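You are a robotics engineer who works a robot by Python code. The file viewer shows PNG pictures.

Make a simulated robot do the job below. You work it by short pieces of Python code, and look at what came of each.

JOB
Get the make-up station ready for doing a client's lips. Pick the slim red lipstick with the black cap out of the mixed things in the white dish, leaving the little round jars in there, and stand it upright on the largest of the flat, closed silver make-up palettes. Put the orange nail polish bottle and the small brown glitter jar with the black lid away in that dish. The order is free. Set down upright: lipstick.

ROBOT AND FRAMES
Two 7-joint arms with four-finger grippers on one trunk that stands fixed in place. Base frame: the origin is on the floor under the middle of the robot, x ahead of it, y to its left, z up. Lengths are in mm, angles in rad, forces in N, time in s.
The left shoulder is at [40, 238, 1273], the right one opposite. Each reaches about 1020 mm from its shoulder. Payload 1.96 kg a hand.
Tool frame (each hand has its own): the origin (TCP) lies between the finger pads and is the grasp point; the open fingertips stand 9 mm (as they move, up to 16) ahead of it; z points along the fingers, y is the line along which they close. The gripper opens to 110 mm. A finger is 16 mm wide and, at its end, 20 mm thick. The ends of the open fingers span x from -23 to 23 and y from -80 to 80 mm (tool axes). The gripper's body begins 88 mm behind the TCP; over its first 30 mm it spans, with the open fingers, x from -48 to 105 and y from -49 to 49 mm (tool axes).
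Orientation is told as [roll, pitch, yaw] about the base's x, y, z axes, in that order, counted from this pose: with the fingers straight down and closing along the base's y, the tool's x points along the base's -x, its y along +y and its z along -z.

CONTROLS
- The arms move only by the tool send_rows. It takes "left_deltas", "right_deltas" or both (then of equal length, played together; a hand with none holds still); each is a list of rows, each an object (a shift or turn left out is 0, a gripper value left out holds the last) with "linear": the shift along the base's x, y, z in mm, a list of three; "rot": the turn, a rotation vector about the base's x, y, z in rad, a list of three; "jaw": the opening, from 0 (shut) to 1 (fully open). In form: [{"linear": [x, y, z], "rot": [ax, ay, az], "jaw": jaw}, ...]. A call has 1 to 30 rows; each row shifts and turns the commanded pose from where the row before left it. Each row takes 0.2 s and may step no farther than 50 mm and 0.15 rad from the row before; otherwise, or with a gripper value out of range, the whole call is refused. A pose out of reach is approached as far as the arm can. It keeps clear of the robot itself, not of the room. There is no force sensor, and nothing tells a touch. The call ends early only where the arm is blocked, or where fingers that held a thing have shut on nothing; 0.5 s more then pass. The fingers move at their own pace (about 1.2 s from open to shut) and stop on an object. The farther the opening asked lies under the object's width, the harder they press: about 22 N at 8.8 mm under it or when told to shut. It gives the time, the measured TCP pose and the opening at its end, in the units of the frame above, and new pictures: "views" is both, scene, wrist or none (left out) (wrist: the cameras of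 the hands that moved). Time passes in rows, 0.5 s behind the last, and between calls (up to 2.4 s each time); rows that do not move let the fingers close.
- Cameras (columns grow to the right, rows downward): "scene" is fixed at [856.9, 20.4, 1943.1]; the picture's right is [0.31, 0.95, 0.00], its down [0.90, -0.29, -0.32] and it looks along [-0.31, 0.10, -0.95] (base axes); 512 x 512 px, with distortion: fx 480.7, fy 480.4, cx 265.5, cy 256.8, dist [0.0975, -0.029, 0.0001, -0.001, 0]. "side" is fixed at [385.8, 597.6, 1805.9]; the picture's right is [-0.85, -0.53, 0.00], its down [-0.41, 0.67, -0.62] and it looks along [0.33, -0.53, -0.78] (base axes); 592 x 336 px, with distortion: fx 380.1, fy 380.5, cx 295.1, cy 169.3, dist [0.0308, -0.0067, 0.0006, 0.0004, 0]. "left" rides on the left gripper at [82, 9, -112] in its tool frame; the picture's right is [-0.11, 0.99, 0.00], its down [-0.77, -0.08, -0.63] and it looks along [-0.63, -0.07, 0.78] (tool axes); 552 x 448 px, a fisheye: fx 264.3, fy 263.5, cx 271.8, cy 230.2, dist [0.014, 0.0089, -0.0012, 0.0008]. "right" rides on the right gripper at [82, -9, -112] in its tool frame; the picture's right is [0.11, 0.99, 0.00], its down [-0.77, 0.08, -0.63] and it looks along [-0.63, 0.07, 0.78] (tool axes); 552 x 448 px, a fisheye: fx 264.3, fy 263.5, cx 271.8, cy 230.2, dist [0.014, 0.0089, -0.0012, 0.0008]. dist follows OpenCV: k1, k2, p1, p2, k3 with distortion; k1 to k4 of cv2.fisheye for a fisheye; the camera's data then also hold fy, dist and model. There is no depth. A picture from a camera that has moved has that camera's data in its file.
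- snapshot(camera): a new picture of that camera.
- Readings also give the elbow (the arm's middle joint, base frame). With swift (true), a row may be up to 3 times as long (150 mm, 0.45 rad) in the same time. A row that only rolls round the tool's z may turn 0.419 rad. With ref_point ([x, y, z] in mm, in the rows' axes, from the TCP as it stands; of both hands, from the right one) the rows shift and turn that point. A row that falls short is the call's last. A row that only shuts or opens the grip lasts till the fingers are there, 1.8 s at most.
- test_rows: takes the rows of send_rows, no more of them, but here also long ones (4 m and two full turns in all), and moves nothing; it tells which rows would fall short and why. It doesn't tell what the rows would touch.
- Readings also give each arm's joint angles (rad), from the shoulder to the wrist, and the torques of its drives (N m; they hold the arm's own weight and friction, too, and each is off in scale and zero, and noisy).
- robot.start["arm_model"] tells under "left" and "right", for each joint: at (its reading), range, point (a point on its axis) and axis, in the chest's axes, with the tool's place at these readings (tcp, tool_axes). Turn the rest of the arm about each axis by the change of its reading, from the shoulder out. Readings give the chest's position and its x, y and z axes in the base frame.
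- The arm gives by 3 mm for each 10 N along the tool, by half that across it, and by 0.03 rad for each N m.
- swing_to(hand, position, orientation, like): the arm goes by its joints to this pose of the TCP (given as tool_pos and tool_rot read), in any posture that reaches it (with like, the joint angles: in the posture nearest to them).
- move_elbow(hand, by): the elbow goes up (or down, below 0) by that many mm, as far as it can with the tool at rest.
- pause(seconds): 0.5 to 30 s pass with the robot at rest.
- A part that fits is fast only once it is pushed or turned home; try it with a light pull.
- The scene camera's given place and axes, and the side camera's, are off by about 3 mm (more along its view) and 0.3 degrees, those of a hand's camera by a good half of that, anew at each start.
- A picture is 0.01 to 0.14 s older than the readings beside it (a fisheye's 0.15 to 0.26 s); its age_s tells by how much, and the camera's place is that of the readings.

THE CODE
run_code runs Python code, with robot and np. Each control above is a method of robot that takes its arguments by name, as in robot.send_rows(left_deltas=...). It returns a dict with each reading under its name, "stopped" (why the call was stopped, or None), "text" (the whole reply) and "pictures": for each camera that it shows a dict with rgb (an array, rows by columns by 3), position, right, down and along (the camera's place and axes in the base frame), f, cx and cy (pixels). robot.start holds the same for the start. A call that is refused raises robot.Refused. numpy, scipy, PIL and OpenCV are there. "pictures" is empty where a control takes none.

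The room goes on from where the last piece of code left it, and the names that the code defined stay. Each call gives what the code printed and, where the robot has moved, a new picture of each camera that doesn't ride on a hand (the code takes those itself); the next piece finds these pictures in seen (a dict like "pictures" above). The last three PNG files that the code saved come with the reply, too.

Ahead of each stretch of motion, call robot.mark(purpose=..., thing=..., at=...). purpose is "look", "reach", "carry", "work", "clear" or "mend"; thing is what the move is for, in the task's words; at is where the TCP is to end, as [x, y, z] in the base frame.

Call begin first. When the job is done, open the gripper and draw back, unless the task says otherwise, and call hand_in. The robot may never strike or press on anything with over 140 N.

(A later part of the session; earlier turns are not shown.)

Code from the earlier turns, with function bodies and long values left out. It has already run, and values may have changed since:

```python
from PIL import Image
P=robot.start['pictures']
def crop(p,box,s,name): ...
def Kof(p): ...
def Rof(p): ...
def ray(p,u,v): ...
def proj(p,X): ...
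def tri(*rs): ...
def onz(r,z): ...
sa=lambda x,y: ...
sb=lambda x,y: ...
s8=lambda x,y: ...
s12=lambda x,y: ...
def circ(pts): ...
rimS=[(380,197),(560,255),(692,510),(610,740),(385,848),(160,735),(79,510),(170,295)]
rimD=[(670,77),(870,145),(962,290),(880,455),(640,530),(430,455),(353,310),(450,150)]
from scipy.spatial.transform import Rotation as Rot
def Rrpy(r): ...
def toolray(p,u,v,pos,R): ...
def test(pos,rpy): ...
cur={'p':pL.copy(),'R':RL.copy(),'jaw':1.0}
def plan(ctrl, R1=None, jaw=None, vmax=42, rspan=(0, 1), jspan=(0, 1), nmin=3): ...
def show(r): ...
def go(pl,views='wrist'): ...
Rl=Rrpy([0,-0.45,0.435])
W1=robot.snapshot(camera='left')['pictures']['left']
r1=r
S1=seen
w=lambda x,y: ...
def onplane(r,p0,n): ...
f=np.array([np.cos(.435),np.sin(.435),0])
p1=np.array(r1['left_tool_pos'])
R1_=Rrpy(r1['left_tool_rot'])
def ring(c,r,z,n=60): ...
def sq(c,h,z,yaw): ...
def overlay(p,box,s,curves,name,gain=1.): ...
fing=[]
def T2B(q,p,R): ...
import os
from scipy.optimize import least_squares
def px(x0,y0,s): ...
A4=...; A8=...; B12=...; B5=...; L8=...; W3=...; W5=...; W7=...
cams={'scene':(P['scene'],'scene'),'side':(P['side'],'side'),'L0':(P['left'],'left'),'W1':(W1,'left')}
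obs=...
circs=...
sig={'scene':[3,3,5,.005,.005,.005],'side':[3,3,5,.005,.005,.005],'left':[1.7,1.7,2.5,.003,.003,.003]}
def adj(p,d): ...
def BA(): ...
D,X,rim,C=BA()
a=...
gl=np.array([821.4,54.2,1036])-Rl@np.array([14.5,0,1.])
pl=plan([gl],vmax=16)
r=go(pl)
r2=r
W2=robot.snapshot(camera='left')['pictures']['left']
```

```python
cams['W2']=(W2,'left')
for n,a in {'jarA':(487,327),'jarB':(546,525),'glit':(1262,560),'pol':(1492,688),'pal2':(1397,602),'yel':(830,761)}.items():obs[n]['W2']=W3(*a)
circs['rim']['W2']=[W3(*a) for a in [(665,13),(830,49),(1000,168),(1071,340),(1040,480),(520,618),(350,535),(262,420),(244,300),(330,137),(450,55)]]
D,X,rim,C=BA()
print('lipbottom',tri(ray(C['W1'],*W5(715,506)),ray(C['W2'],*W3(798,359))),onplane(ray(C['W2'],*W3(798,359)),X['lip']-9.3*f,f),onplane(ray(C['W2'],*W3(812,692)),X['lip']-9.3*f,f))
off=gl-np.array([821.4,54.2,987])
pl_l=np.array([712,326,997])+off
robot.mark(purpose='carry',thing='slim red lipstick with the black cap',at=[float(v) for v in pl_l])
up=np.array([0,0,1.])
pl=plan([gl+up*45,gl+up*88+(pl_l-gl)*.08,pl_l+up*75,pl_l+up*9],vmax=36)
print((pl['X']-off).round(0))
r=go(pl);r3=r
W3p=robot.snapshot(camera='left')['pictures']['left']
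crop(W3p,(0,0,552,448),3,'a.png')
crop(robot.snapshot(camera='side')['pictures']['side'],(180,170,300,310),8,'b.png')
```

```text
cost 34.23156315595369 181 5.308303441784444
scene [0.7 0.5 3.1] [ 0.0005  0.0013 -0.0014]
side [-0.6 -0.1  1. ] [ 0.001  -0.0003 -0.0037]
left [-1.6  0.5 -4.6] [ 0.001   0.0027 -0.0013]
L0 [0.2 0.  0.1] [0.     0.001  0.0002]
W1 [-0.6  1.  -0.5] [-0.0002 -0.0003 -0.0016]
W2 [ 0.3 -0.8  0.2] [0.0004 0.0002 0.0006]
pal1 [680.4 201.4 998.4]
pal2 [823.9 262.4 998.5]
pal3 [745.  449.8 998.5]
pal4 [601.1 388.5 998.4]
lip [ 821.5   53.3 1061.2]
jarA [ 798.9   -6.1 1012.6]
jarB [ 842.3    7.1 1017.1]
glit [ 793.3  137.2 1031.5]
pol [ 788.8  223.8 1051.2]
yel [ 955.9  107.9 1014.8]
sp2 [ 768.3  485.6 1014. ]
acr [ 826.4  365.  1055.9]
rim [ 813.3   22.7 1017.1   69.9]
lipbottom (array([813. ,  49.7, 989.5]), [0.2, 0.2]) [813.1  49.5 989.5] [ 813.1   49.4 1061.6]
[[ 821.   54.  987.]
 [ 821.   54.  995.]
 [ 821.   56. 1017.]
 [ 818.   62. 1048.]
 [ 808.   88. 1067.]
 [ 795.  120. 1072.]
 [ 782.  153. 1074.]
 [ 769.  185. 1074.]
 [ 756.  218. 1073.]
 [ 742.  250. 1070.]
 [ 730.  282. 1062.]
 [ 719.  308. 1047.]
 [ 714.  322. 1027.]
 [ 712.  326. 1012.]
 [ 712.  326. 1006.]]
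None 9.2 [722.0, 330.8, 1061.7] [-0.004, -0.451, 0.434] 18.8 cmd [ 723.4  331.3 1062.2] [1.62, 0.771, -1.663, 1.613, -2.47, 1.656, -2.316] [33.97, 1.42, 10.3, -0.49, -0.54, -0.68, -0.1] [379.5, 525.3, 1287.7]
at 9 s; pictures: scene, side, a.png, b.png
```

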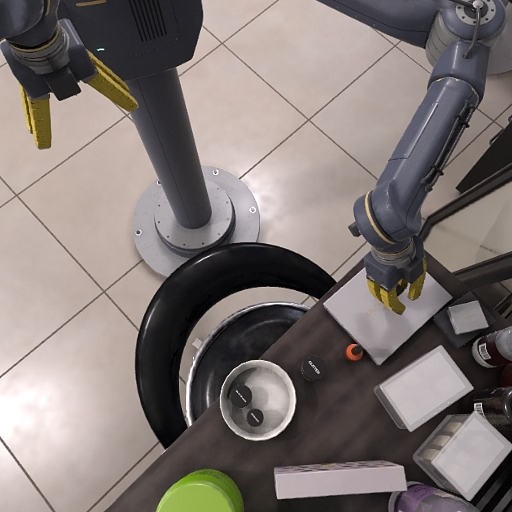

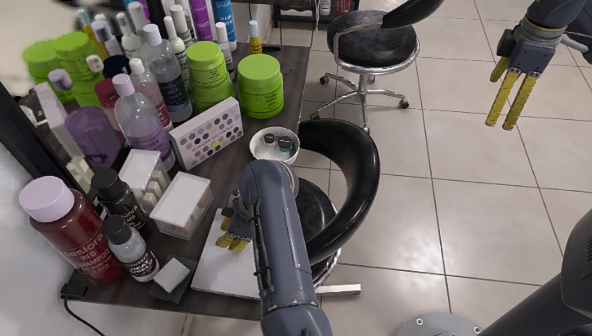

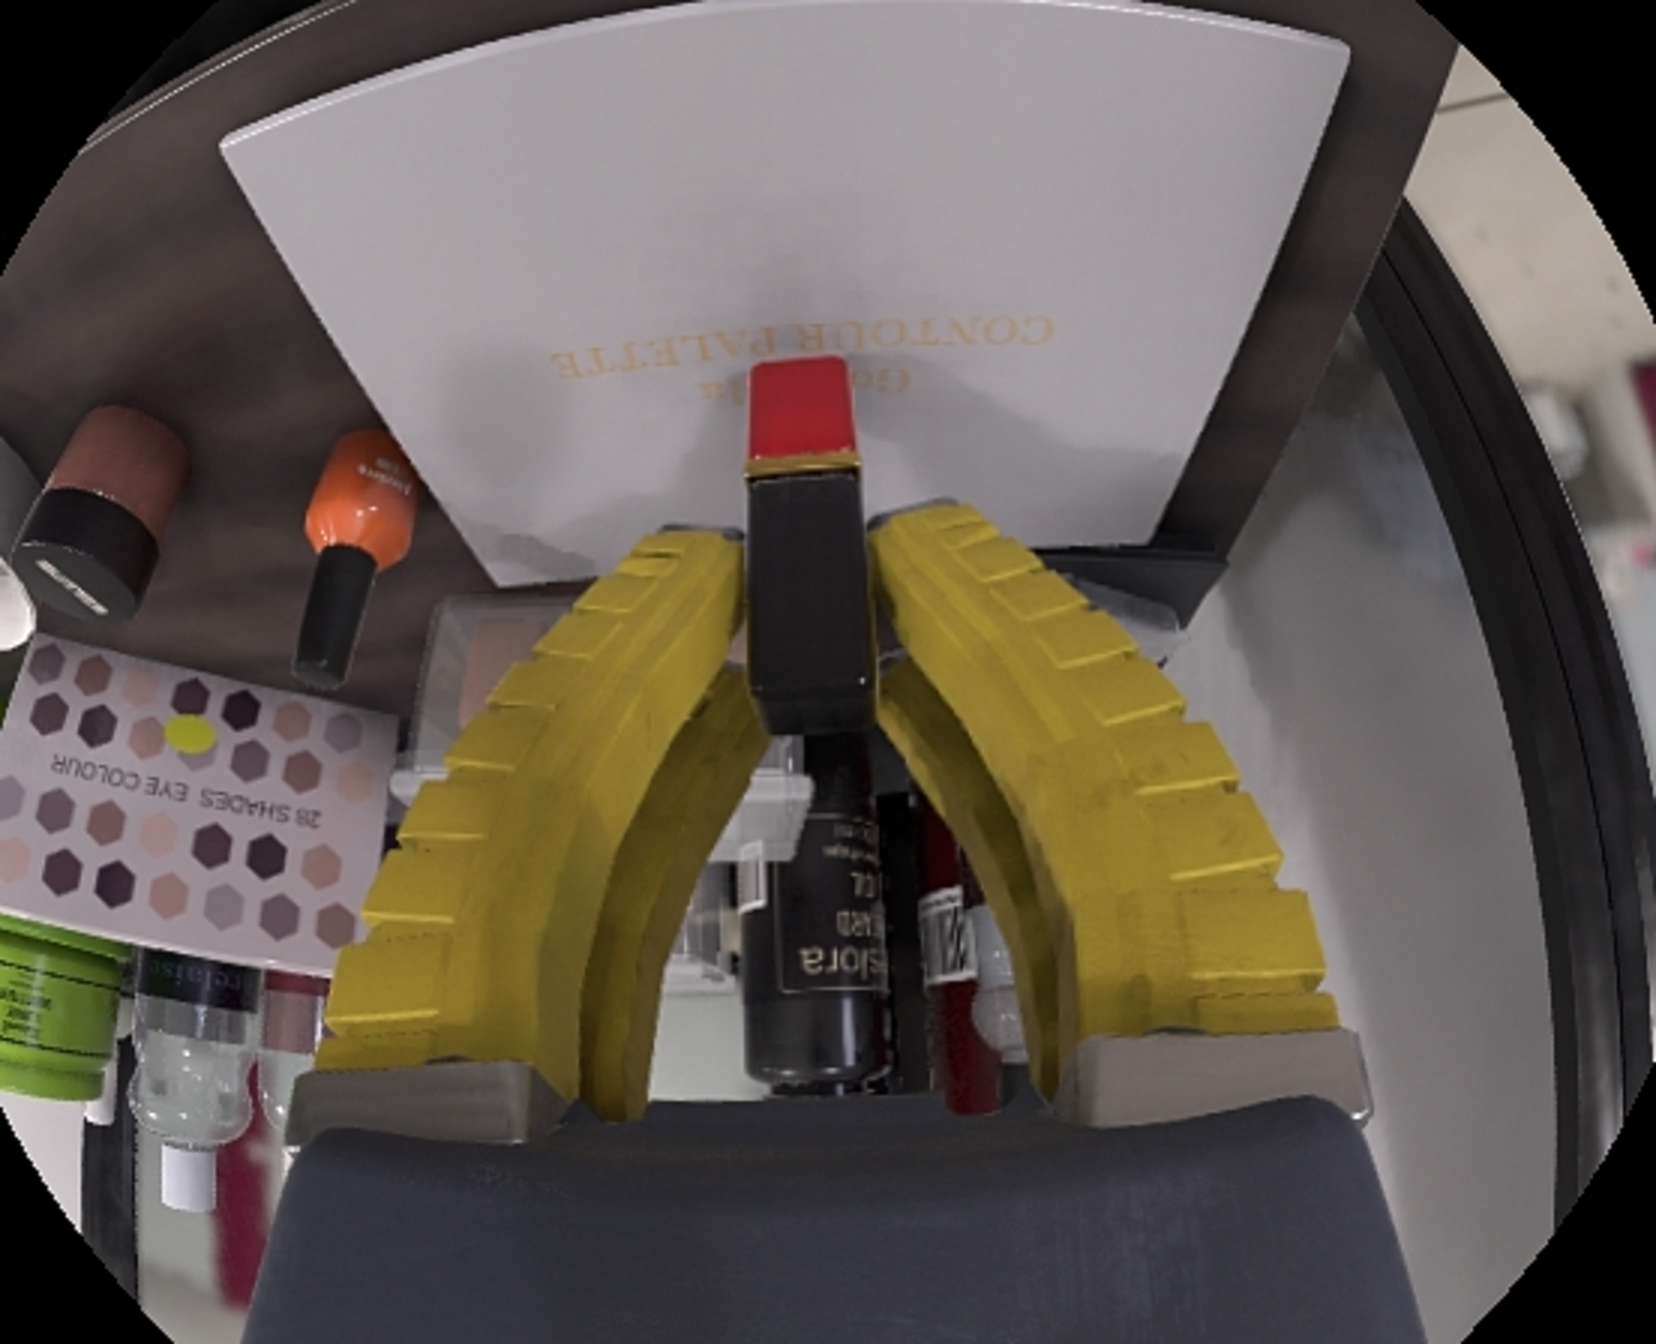

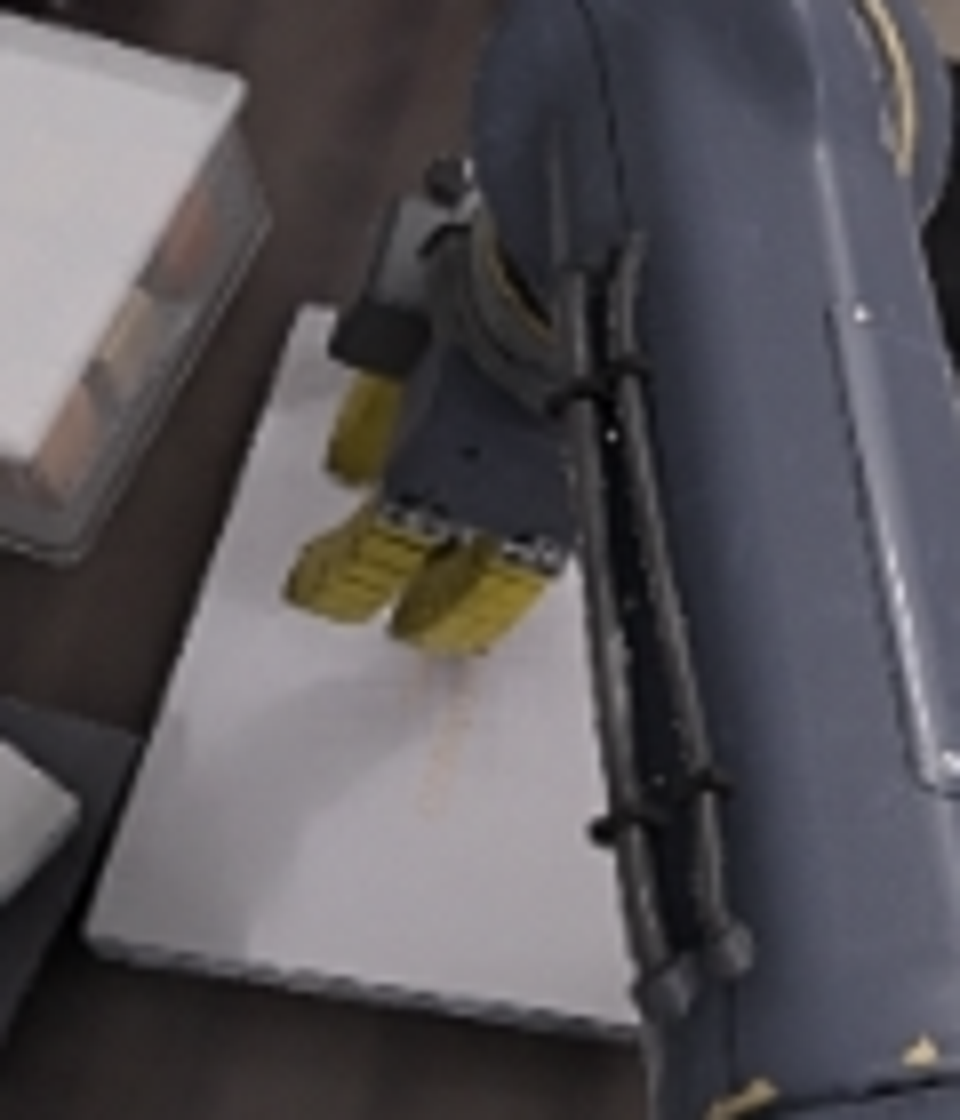

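```python
cams['W3']=(W3p,'left')
for n,a in {'glit':(72,586),'pol':(317,675),'pal1':(220,147),'pal2':(497,587),'pal4':(1351,51),'yel':(190,733),'acr':(811,779)}.items():obs[n]['W3']=W3(*a)
D,X,rim,C=BA()
lb=tri(ray(C['W1'],*W5(715,506)),ray(C['W2'],*W3(798,359)))[0]
lc=Rof(C['W2'])@(lb-C['W2']['position']);print(lb,'now',C['W3']['position']+Rof(C['W3']).T@lc)
print('palbottom',onplane(ray(C['W1'],*W7(872,180)),X['pal1'],[-.39,.92,0]))
pc=X['pol'];gc=X['glit'];zt=984
cs=[ring(rim,rim[3],rim[2]),ring(rim,60,lb[2]),ring(gc,22,gc[2]),ring(gc,20.5,zt),ring(pc,6.5,pc[2]),ring(pc,7.5,1020),ring(pc,15,zt),ring(X['jarA'],20,X['jarA'][2]),ring(X['jarA'],19,lb[2])]
overlay(C['W2'],(70,0,520,250),4,cs,'a.png',1.4)
overlay(C['W3'],(0,110,180,250),8,cs,'b.png',1.4)
```

```text
cost 46.561142211110685 201 5.352480991321803
scene [0.8 0.6 5. ] [-0.0002  0.0012 -0.0002]
side [-1.2  0.5  1.7] [ 0.0015  0.0003 -0.004 ]
left [-1.4  1.2 -4.5] [ 0.0028  0.001  -0.0042]
L0 [ 0.2 -0.   0.1] [0.0005 0.0008 0.0006]
W1 [-0.7  0.2 -0.2] [ 0.0003 -0.0009 -0.0016]
W2 [ 0.1 -1.9  0.5] [ 0.0006 -0.0002  0.0008]
W3 [ 0.2  0.8 -0.6] [-0.001   0.0007 -0.001 ]
pal1 [680.9 201.5 996.8]
pal2 [824.2 261.7 996.9]
pal3 [745.4 449.3 996.8]
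pal4 [601.9 388.2 996.8]
lip [ 821.6   53.  1060.6]
jarA [ 799.    -6.4 1012.1]
jarB [ 842.3    6.8 1016.7]
glit [ 793.4  136.8 1030.6]
pol [ 788.9  223.2 1050.1]
yel [ 956.1  107.4 1013.5]
sp2 [ 768.9  485.2 1011.8]
acr [ 826.9  364.9 1053.1]
rim [ 813.5   22.3 1016.5   69.8]
[813.6  49.4 988.3] now [ 703.40995294  321.08259053 1009.88617917]
palbottom [683.  202.4 983.6]
at 9 s; pictures: a.png, b.png
```

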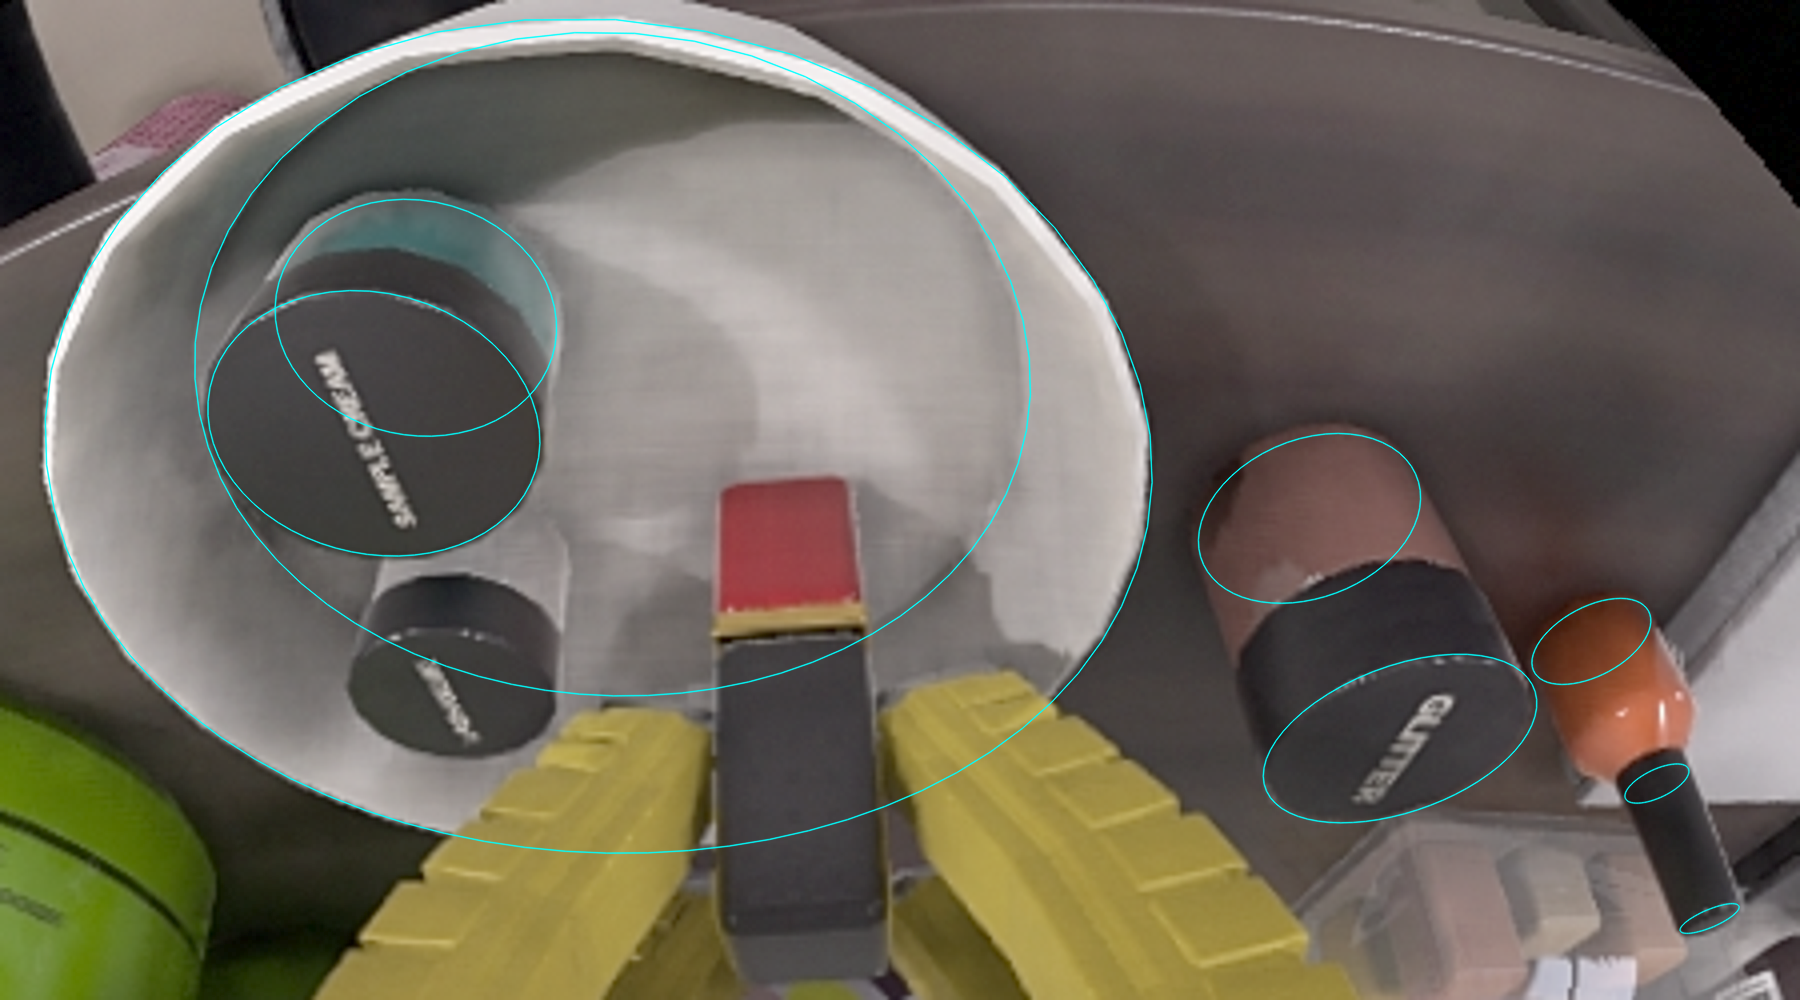

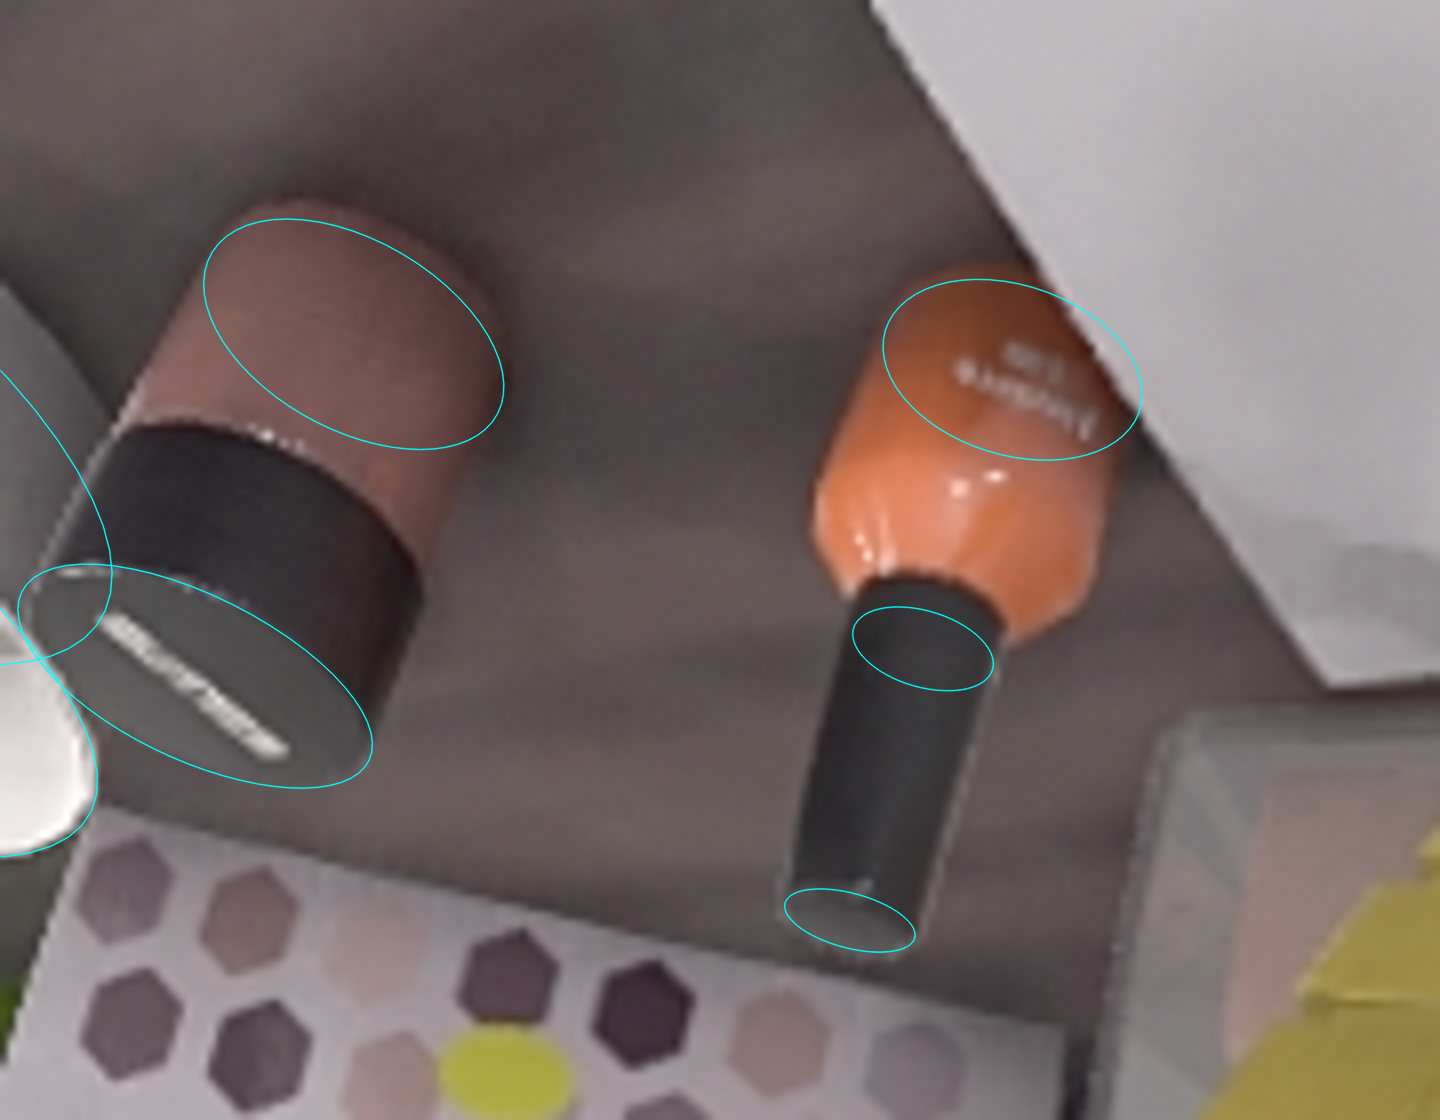

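```python
def adj(p,d,k=(0,0,0)):
    q=dict(p);R=Rof(p);q['position']=p['position']+R.T@d[:3]
    R2=Rot.from_rotvec(d[3:]).as_matrix().T@R;q['right'],q['down'],q['along']=R2
    q['f']=p['f']*(1+k[0]);q['fy']=p['fy']*(1+k[0]);q['cx']=p['cx']+k[1];q['cy']=p['cy']+k[2];return q
def BA(ks=(.01,2,2),verbose=True):
    names=list(obs);wn=[k for k in cams if cams[k][1]=='left']
    x0=np.r_[np.zeros(27+6*len(wn)),np.concatenate([tri(*[ray(cams[c][0],*uv) for c,uv in obs[n].items()])[0] for n in names]),[813,20,1013,70.5]]
    def un(x):
        D={'scene':x[:6],'side':x[6:12],'left':x[12:18]};K={'scene':x[18:21],'side':x[21:24],'left':x[24:27]};E={k:x[27+6*i:33+6*i] for i,k in enumerate(wn)};o=27+6*len(wn)
        return D,K,E,{n:x[o+3*i:o+3+3*i] for i,n in enumerate(names)},x[-4:]
    def res(x):
        D,K,E,X,c=un(x);C={k:adj(p,D[m]+E.get(k,0),K[m]) for k,(p,m) in cams.items()};r=[]
        for m in D:r+=list(D[m]/sig[m])+list(K[m]/ks)
        for m in E:r+=list(E[m]/np.array([.5,.5,.5,.0015,.0015,.0015]))
        for n in names:
            for k,uv in obs[n].items():r+=list((proj(C[k],X[n])[0]-uv)/(0.6 if k[0]=='W' else .35))
        for k,l in circs['rim'].items():
            for uv in l:
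                o,d=ray(C[k],*uv);q=o+d*(c[2]-o[2])/d[2];r.append((np.linalg.norm(q[:2]-c[:2])-c[3])/.9)
        z=[X['pal%d'%i][2] for i in (1,2,3,4)];r+=list((z-np.mean(z))/.2)
        for a,b,xx in [((665,545),(948,520),22),((570,545),(1055,500),22)]:
            ys=[]
            for e in(a,b):
                o,d=toolray(adj(W1,D['left'],K['left']),*W3(*e),p1,R1_);ys.append((o+d*(xx-o[0])/d[0])[1])
            r.append(np.mean(ys)/.7)
        return np.array(r)
    s=least_squares(res,x0,loss='soft_l1',x_scale='jac');D,K,E,X,c=un(s.x)
    C={k:adj(p,D[m]+E.get(k,0),K[m]) for k,(p,m) in cams.items()}
    print('cost',s.cost,len(s.fun),np.abs(s.fun).max())
    for m in D:print(m,D[m][:3].round(1),D[m][3:].round(4),K[m].round(3))
    for m in E:print(m,E[m][:3].round(1),E[m][3:].round(4))
    for n in X:print(n,X[n].round(1),{k:float(np.linalg.norm(proj(C[k],X[n])[0]-uv).round(1)) for k,uv in obs[n].items()})
    print('rim',c.round(1))
    return D,K,X,c,C
del obs['acr'],obs['sp2']
obs['lb']={'W1':W5(715,506),'W2':W3(798,359)}
D,K,X,rim,C=BA()
lb=X['lb']
lc=Rof(C['W2'])@(lb-C['W2']['position']);print(lb,'now',C['W3']['position']+Rof(C['W3']).T@lc)
print(onplane(ray(C['W2'],*W3(798,359)),X['lip']-9.3*f,f))
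print('palbottom',onplane(ray(C['W1'],*W7(872,180)),X['pal1'],[-.39,.92,0]))
for Wp,rr in [(W1,r1),(W2,r2),(W3p,r3)]:print(Rrpy(rr['left_tool_rot']).T@(Wp['position']-rr['left_tool_pos']))
```

```text
cost 33.68193675087934 198 5.235912266827297
scene [0.1 0.2 1.6] [-0.0006  0.0015 -0.0005] [ 0.006 -0.251 -0.217]
side [-0.6  1.   0.7] [ 0.0003 -0.0003 -0.0034] [0.005 0.103 0.473]
left [-1.3  0.7 -4.5] [ 0.0019  0.0003 -0.0051] [ 0.003 -0.117  0.328]
L0 [0.1 0.1 0.1] [-0.0003  0.0008  0.0007]
W1 [-0.6  0.1 -0.2] [ 0.0005 -0.0007 -0.0014]
W2 [ 0.2 -1.9  0.6] [0.0007 0.     0.0009]
W3 [ 0.1  0.5 -0.5] [-0.0004  0.0001 -0.0015]
pal1 [681.  201.4 996.1] {'scene': 0.3, 'side': 0.2, 'W1': 0.3, 'L0': 0.6, 'W3': 0.4}
pal2 [824.2 261.5 996.1] {'scene': 0.3, 'side': 0.1, 'W1': 0.7, 'L0': 0.8, 'W2': 0.4, 'W3': 0.3}
pal3 [745.6 448.7 996.1] {'scene': 0.2, 'side': 0.1, 'W1': 0.3, 'L0': 0.6}
pal4 [602.2 387.7 996.1] {'scene': 0.1, 'side': 0.2, 'L0': 0.5, 'W3': 0.2}
lip [ 821.6   53.2 1060. ] {'scene': 0.3, 'side': 0.3, 'W1': 0.2, 'L0': 0.3}
jarA [ 799.    -6.2 1011.6] {'scene': 0.0, 'side': 0.0, 'W1': 0.2, 'W2': 0.1}
jarB [ 842.3    7.  1016.1] {'scene': 0.0, 'side': 0.1, 'W1': 0.3, 'W2': 0.2}
glit [ 793.4  136.8 1030. ] {'scene': 0.2, 'side': 0.3, 'W1': 0.4, 'L0': 0.5, 'W2': 0.3, 'W3': 0.1}
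pol [ 789.   223.1 1049.3] {'scene': 0.3, 'side': 0.3, 'W1': 0.5, 'L0': 1.8, 'W2': 0.2, 'W3': 0.3}
yel [ 956.   107.6 1012.9] {'scene': 0.2, 'side': 0.2, 'W1': 0.1, 'L0': 0.1, 'W2': 0.7, 'W3': 0.8}
lb [813.8  49.6 987.5] {'W1': 0.2, 'W2': 0.2}
rim [ 813.4   22.5 1016.    69.8]
[813.81552617  49.58342585 987.50277101] now [ 703.64633888  320.81997603 1008.71347729]
[813.2  49.3 988.3]
palbottom [683.4 202.4 982.8]
[  81.46261411    9.62715327 -113.03543879]
[  81.14595117    8.73510619 -112.95035427]
[  79.64848248    8.05434107 -112.27170983]
at 9 s; pictures: none, as the robot has not moved
```

```python
tgt=cur['p']-up*12
robot.mark(purpose='carry',thing='slim red lipstick with the black cap',at=[float(v) for v in tgt])
r=go(plan([tgt],vmax=7))
W4=r['pictures']['left']
robot.mark(purpose='clear',thing='slim red lipstick with the black cap',at=[float(v) for v in tgt])
r=robot.send_rows(left_deltas=[{'jaw':0.42}]);cur['jaw']=0.42;show(r)
W5p=robot.snapshot(camera='left')['pictures']['left']
Image.fromarray(np.hstack([q['rgb'][80:280,190:350] for q in (W3p,W4,W5p)])).resize((1920,800),Image.BICUBIC).save('a.png')
```

```text
None 10.2 [723.0, 332.2, 1052.7] [-0.004, -0.451, 0.434] 19.4 cmd [ 723.4  331.3 1050.2] [1.606, 0.773, -1.665, 1.611, -2.477, 1.642, -2.306] [29.01, -0.53, 8.94, -0.38, 0.13, -0.21, -0.17] [378.0, 523.1, 1281.2]
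None 11.1 [723.9, 332.3, 1049.7] [-0.004, -0.451, 0.433] 47.7 cmd [ 723.4  331.3 1050.2] [1.6, 0.773, -1.665, 1.613, -2.478, 1.637, -2.302] [34.93, 1.44, 10.3, -0.49, -0.51, -0.51, -0.09] [380.7, 527.1, 1281.4]
at 11 s; pictures: scene, side, a.png
```

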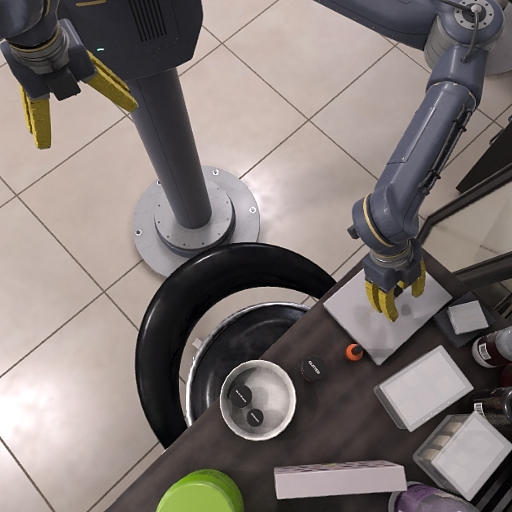

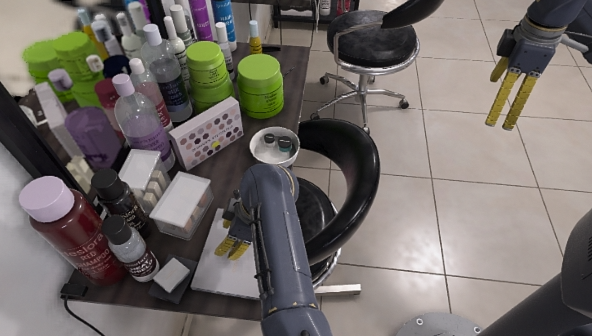

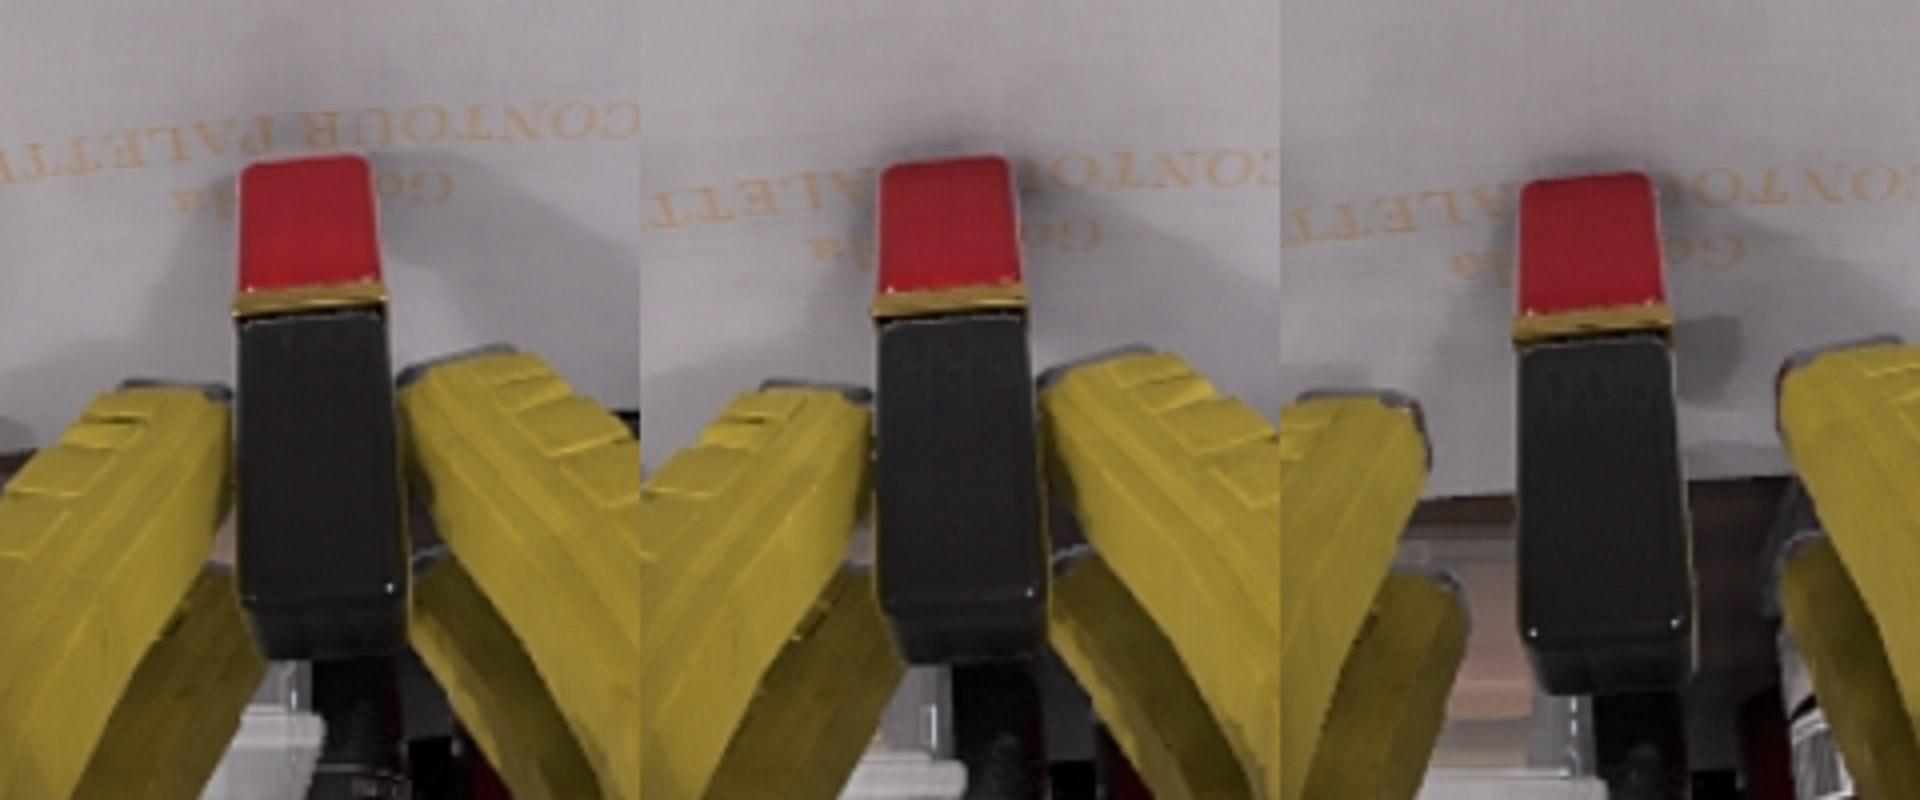

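```python
gp=np.array([788.8,223.6,1036.5])-Rl@np.array([14.5,0,1.])
p0=cur['p'].copy()
pl=plan([p0+up*40,p0+up*68+(gp-p0)*.1,gp+up*72-(gp-p0)*.1,gp+up*35,gp],vmax=28)
print(pl['X'].round(0))
robot.mark(purpose='reach',thing='orange nail polish bottle',at=[float(v) for v in gp])
r=go(pl);r6=r
W6=robot.snapshot(camera='left')['pictures']['left']
C6=adj(W6,D['left'],K['left']);pc=np.array([788.8,223.6,1049.5])
overlay(C6,(0,0,552,448),3,[ring(pc,6.7,pc[2]),ring(pc,8,1017),ring(pc,15,982.5)],'a.png',1.2)
crop(robot.snapshot(camera='side')['pictures']['side'],(190,150,290,280),9,'b.png')
```

```text
[[ 723.  331. 1050.]
 [ 723.  331. 1058.]
 [ 724.  330. 1078.]
 [ 727.  326. 1104.]
 [ 742.  307. 1115.]
 [ 758.  285. 1117.]
 [ 774.  264. 1116.]
 [ 790.  243. 1109.]
 [ 798.  232. 1088.]
 [ 800.  229. 1065.]
 [ 800.  229. 1049.]
 [ 800.  229. 1044.]]
None 13.7 [800.8, 229.9, 1043.8] [-0.004, -0.451, 0.434] 47.7 cmd [ 800.2  228.9 1043.7] [1.581, 0.476, -1.66, 1.279, -2.45, 1.616, -2.325] [40.61, 2.22, 9.79, -0.3, -0.52, -0.66, -0.13] [447.2, 412.1, 1276.8]
at 14 s; pictures: scene, side, a.png, b.png
```

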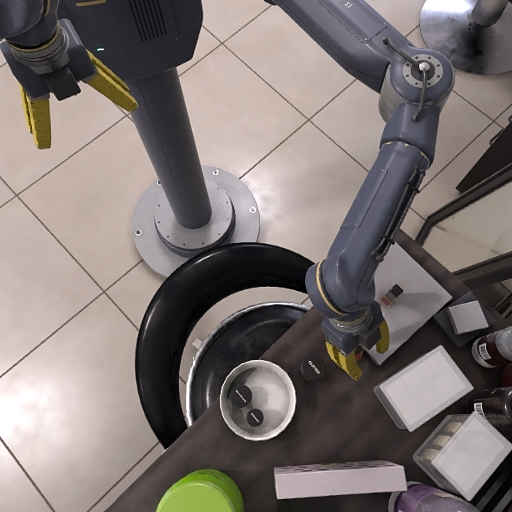

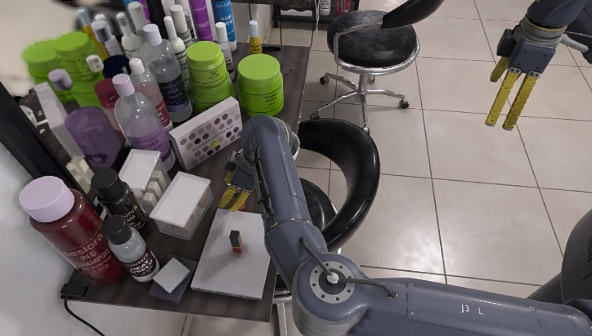

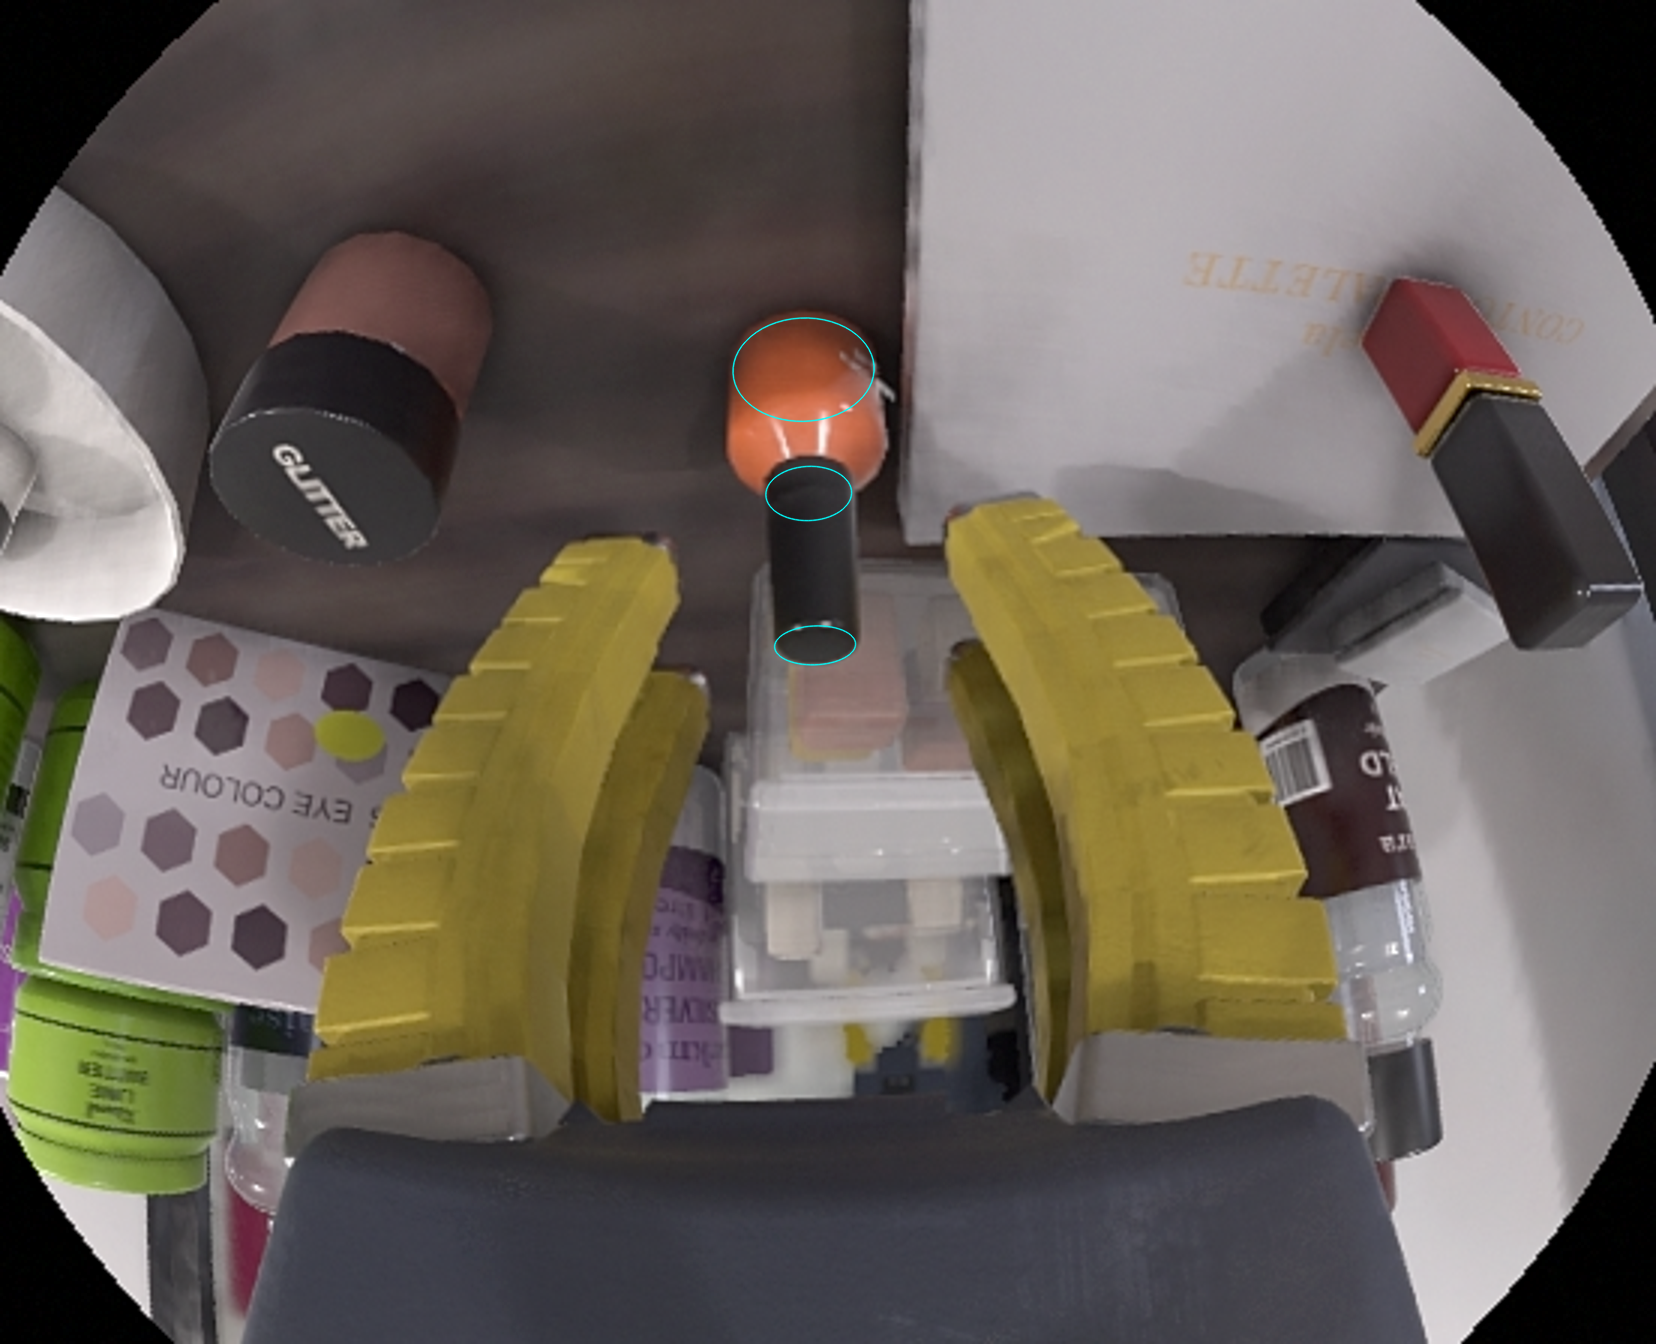

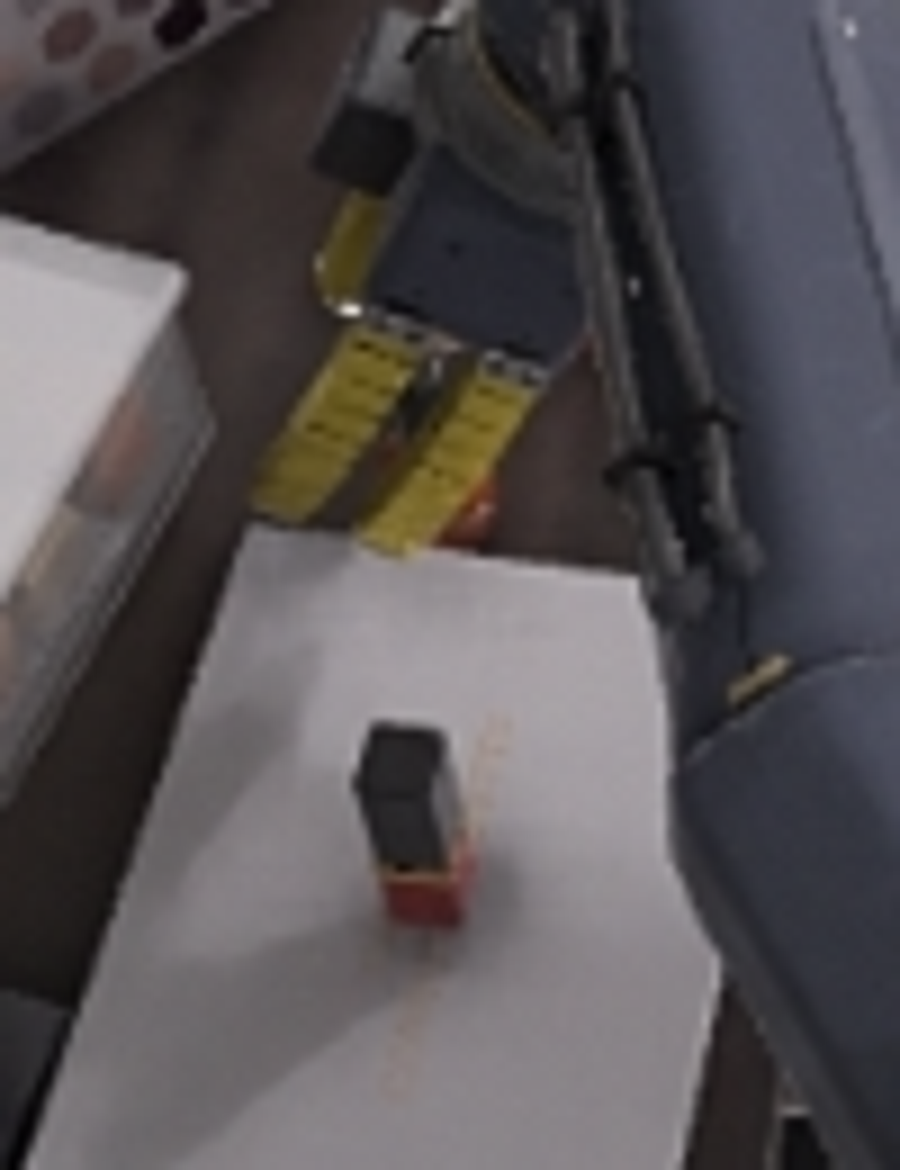

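```python
from scipy.optimize import minimize
dc=np.array([813.4,22.5]);ja=np.array([799,-6.2]);jb=np.array([842.3,7.]);N=np.linalg.norm
def cl(x):
    p,g=x[:2],x[2:4]
    return np.array([59-N(p-dc)-16.3,59-N(g-dc)-21.5,N(p-ja)-37,N(p-jb)-32.2,N(g-ja)-42,N(g-jb)-37.3,N(p-g)-38.5])
s=minimize(lambda x:-x[4],[833,51,787,43,0],constraints={'type':'ineq','fun':lambda x:cl(x)-x[4]});print(s.x.round(1),cl(s.x).round(1))
pp,gg=s.x[:2],s.x[2:4]
r=robot.send_rows(left_deltas=[{'jaw':0.04}]);cur['jaw']=0.04;show(r)
W7p=robot.snapshot(camera='left')['pictures']['left']
assert 10.5<r['left_grip_width']<18 and s.x[4]>2.5
tp=gp+np.r_[pp-np.array([788.8,223.6]),5.0]
pl=plan([gp+up*35,gp+up*78+(tp-gp)*.04,tp+up*72,tp+up*35,tp],vmax=24)
print((pl['X']-gp+[788.8,223.6,982]).round(0))
robot.mark(purpose='carry',thing='orange nail polish bottle',at=[float(v) for v in tp])
r=go(pl)
W8=robot.snapshot(camera='left')['pictures']['left']
overlay(adj(W8,D['left'],K['left']),(0,0,552,448),3,[ring(gg,21.5,987)],'a.png',1.2)
Image.fromarray(np.hstack([q['rgb'][80:280,190:350] for q in (W6,W7p,W8)])).resize((1920,800),Image.BICUBIC).save('b.png')
```

```text
[838.3  46.8 792.1  43.2   7.8] [ 7.8  7.8 29.   7.8  7.8 24.5  7.8]
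None 14.8 [799.9, 229.1, 1043.9] [-0.004, -0.451, 0.434] 14.8 cmd [ 800.2  228.9 1043.7] [1.583, 0.476, -1.66, 1.279, -2.45, 1.616, -2.325] [38.68, 1.46, 9.11, -0.45, -0.31, -0.48, -0.16] [447.2, 412.1, 1276.8]
[[ 789.  224.  982.]
 [ 789.  224.  986.]
 [ 789.  223.  998.]
 [ 789.  223. 1016.]
 [ 790.  220. 1038.]
 [ 794.  205. 1052.]
 [ 800.  183. 1057.]
 [ 806.  161. 1059.]
 [ 812.  139. 1060.]
 [ 819.  118. 1059.]
 [ 825.   96. 1058.]
 [ 831.   74. 1056.]
 [ 837.   53. 1049.]
 [ 838.   47. 1031.]
 [ 838.   47. 1013.]
 [ 838.   47.  999.]
 [ 838.   47.  990.]
 [ 838.   47.  987.]]
None 18.7 [851.1, 53.1, 1049.3] [-0.004, -0.451, 0.433] 15.2 cmd [ 849.8   52.2 1048.7] [1.569, 0.026, -1.641, 0.757, -2.419, 1.611, -2.402] [39.62, 0.72, 6.27, 0.23, -0.05, -0.1, -0.12] [485.3, 215.3, 1269.9]
at 19 s; pictures: scene, side, a.png, b.png
```

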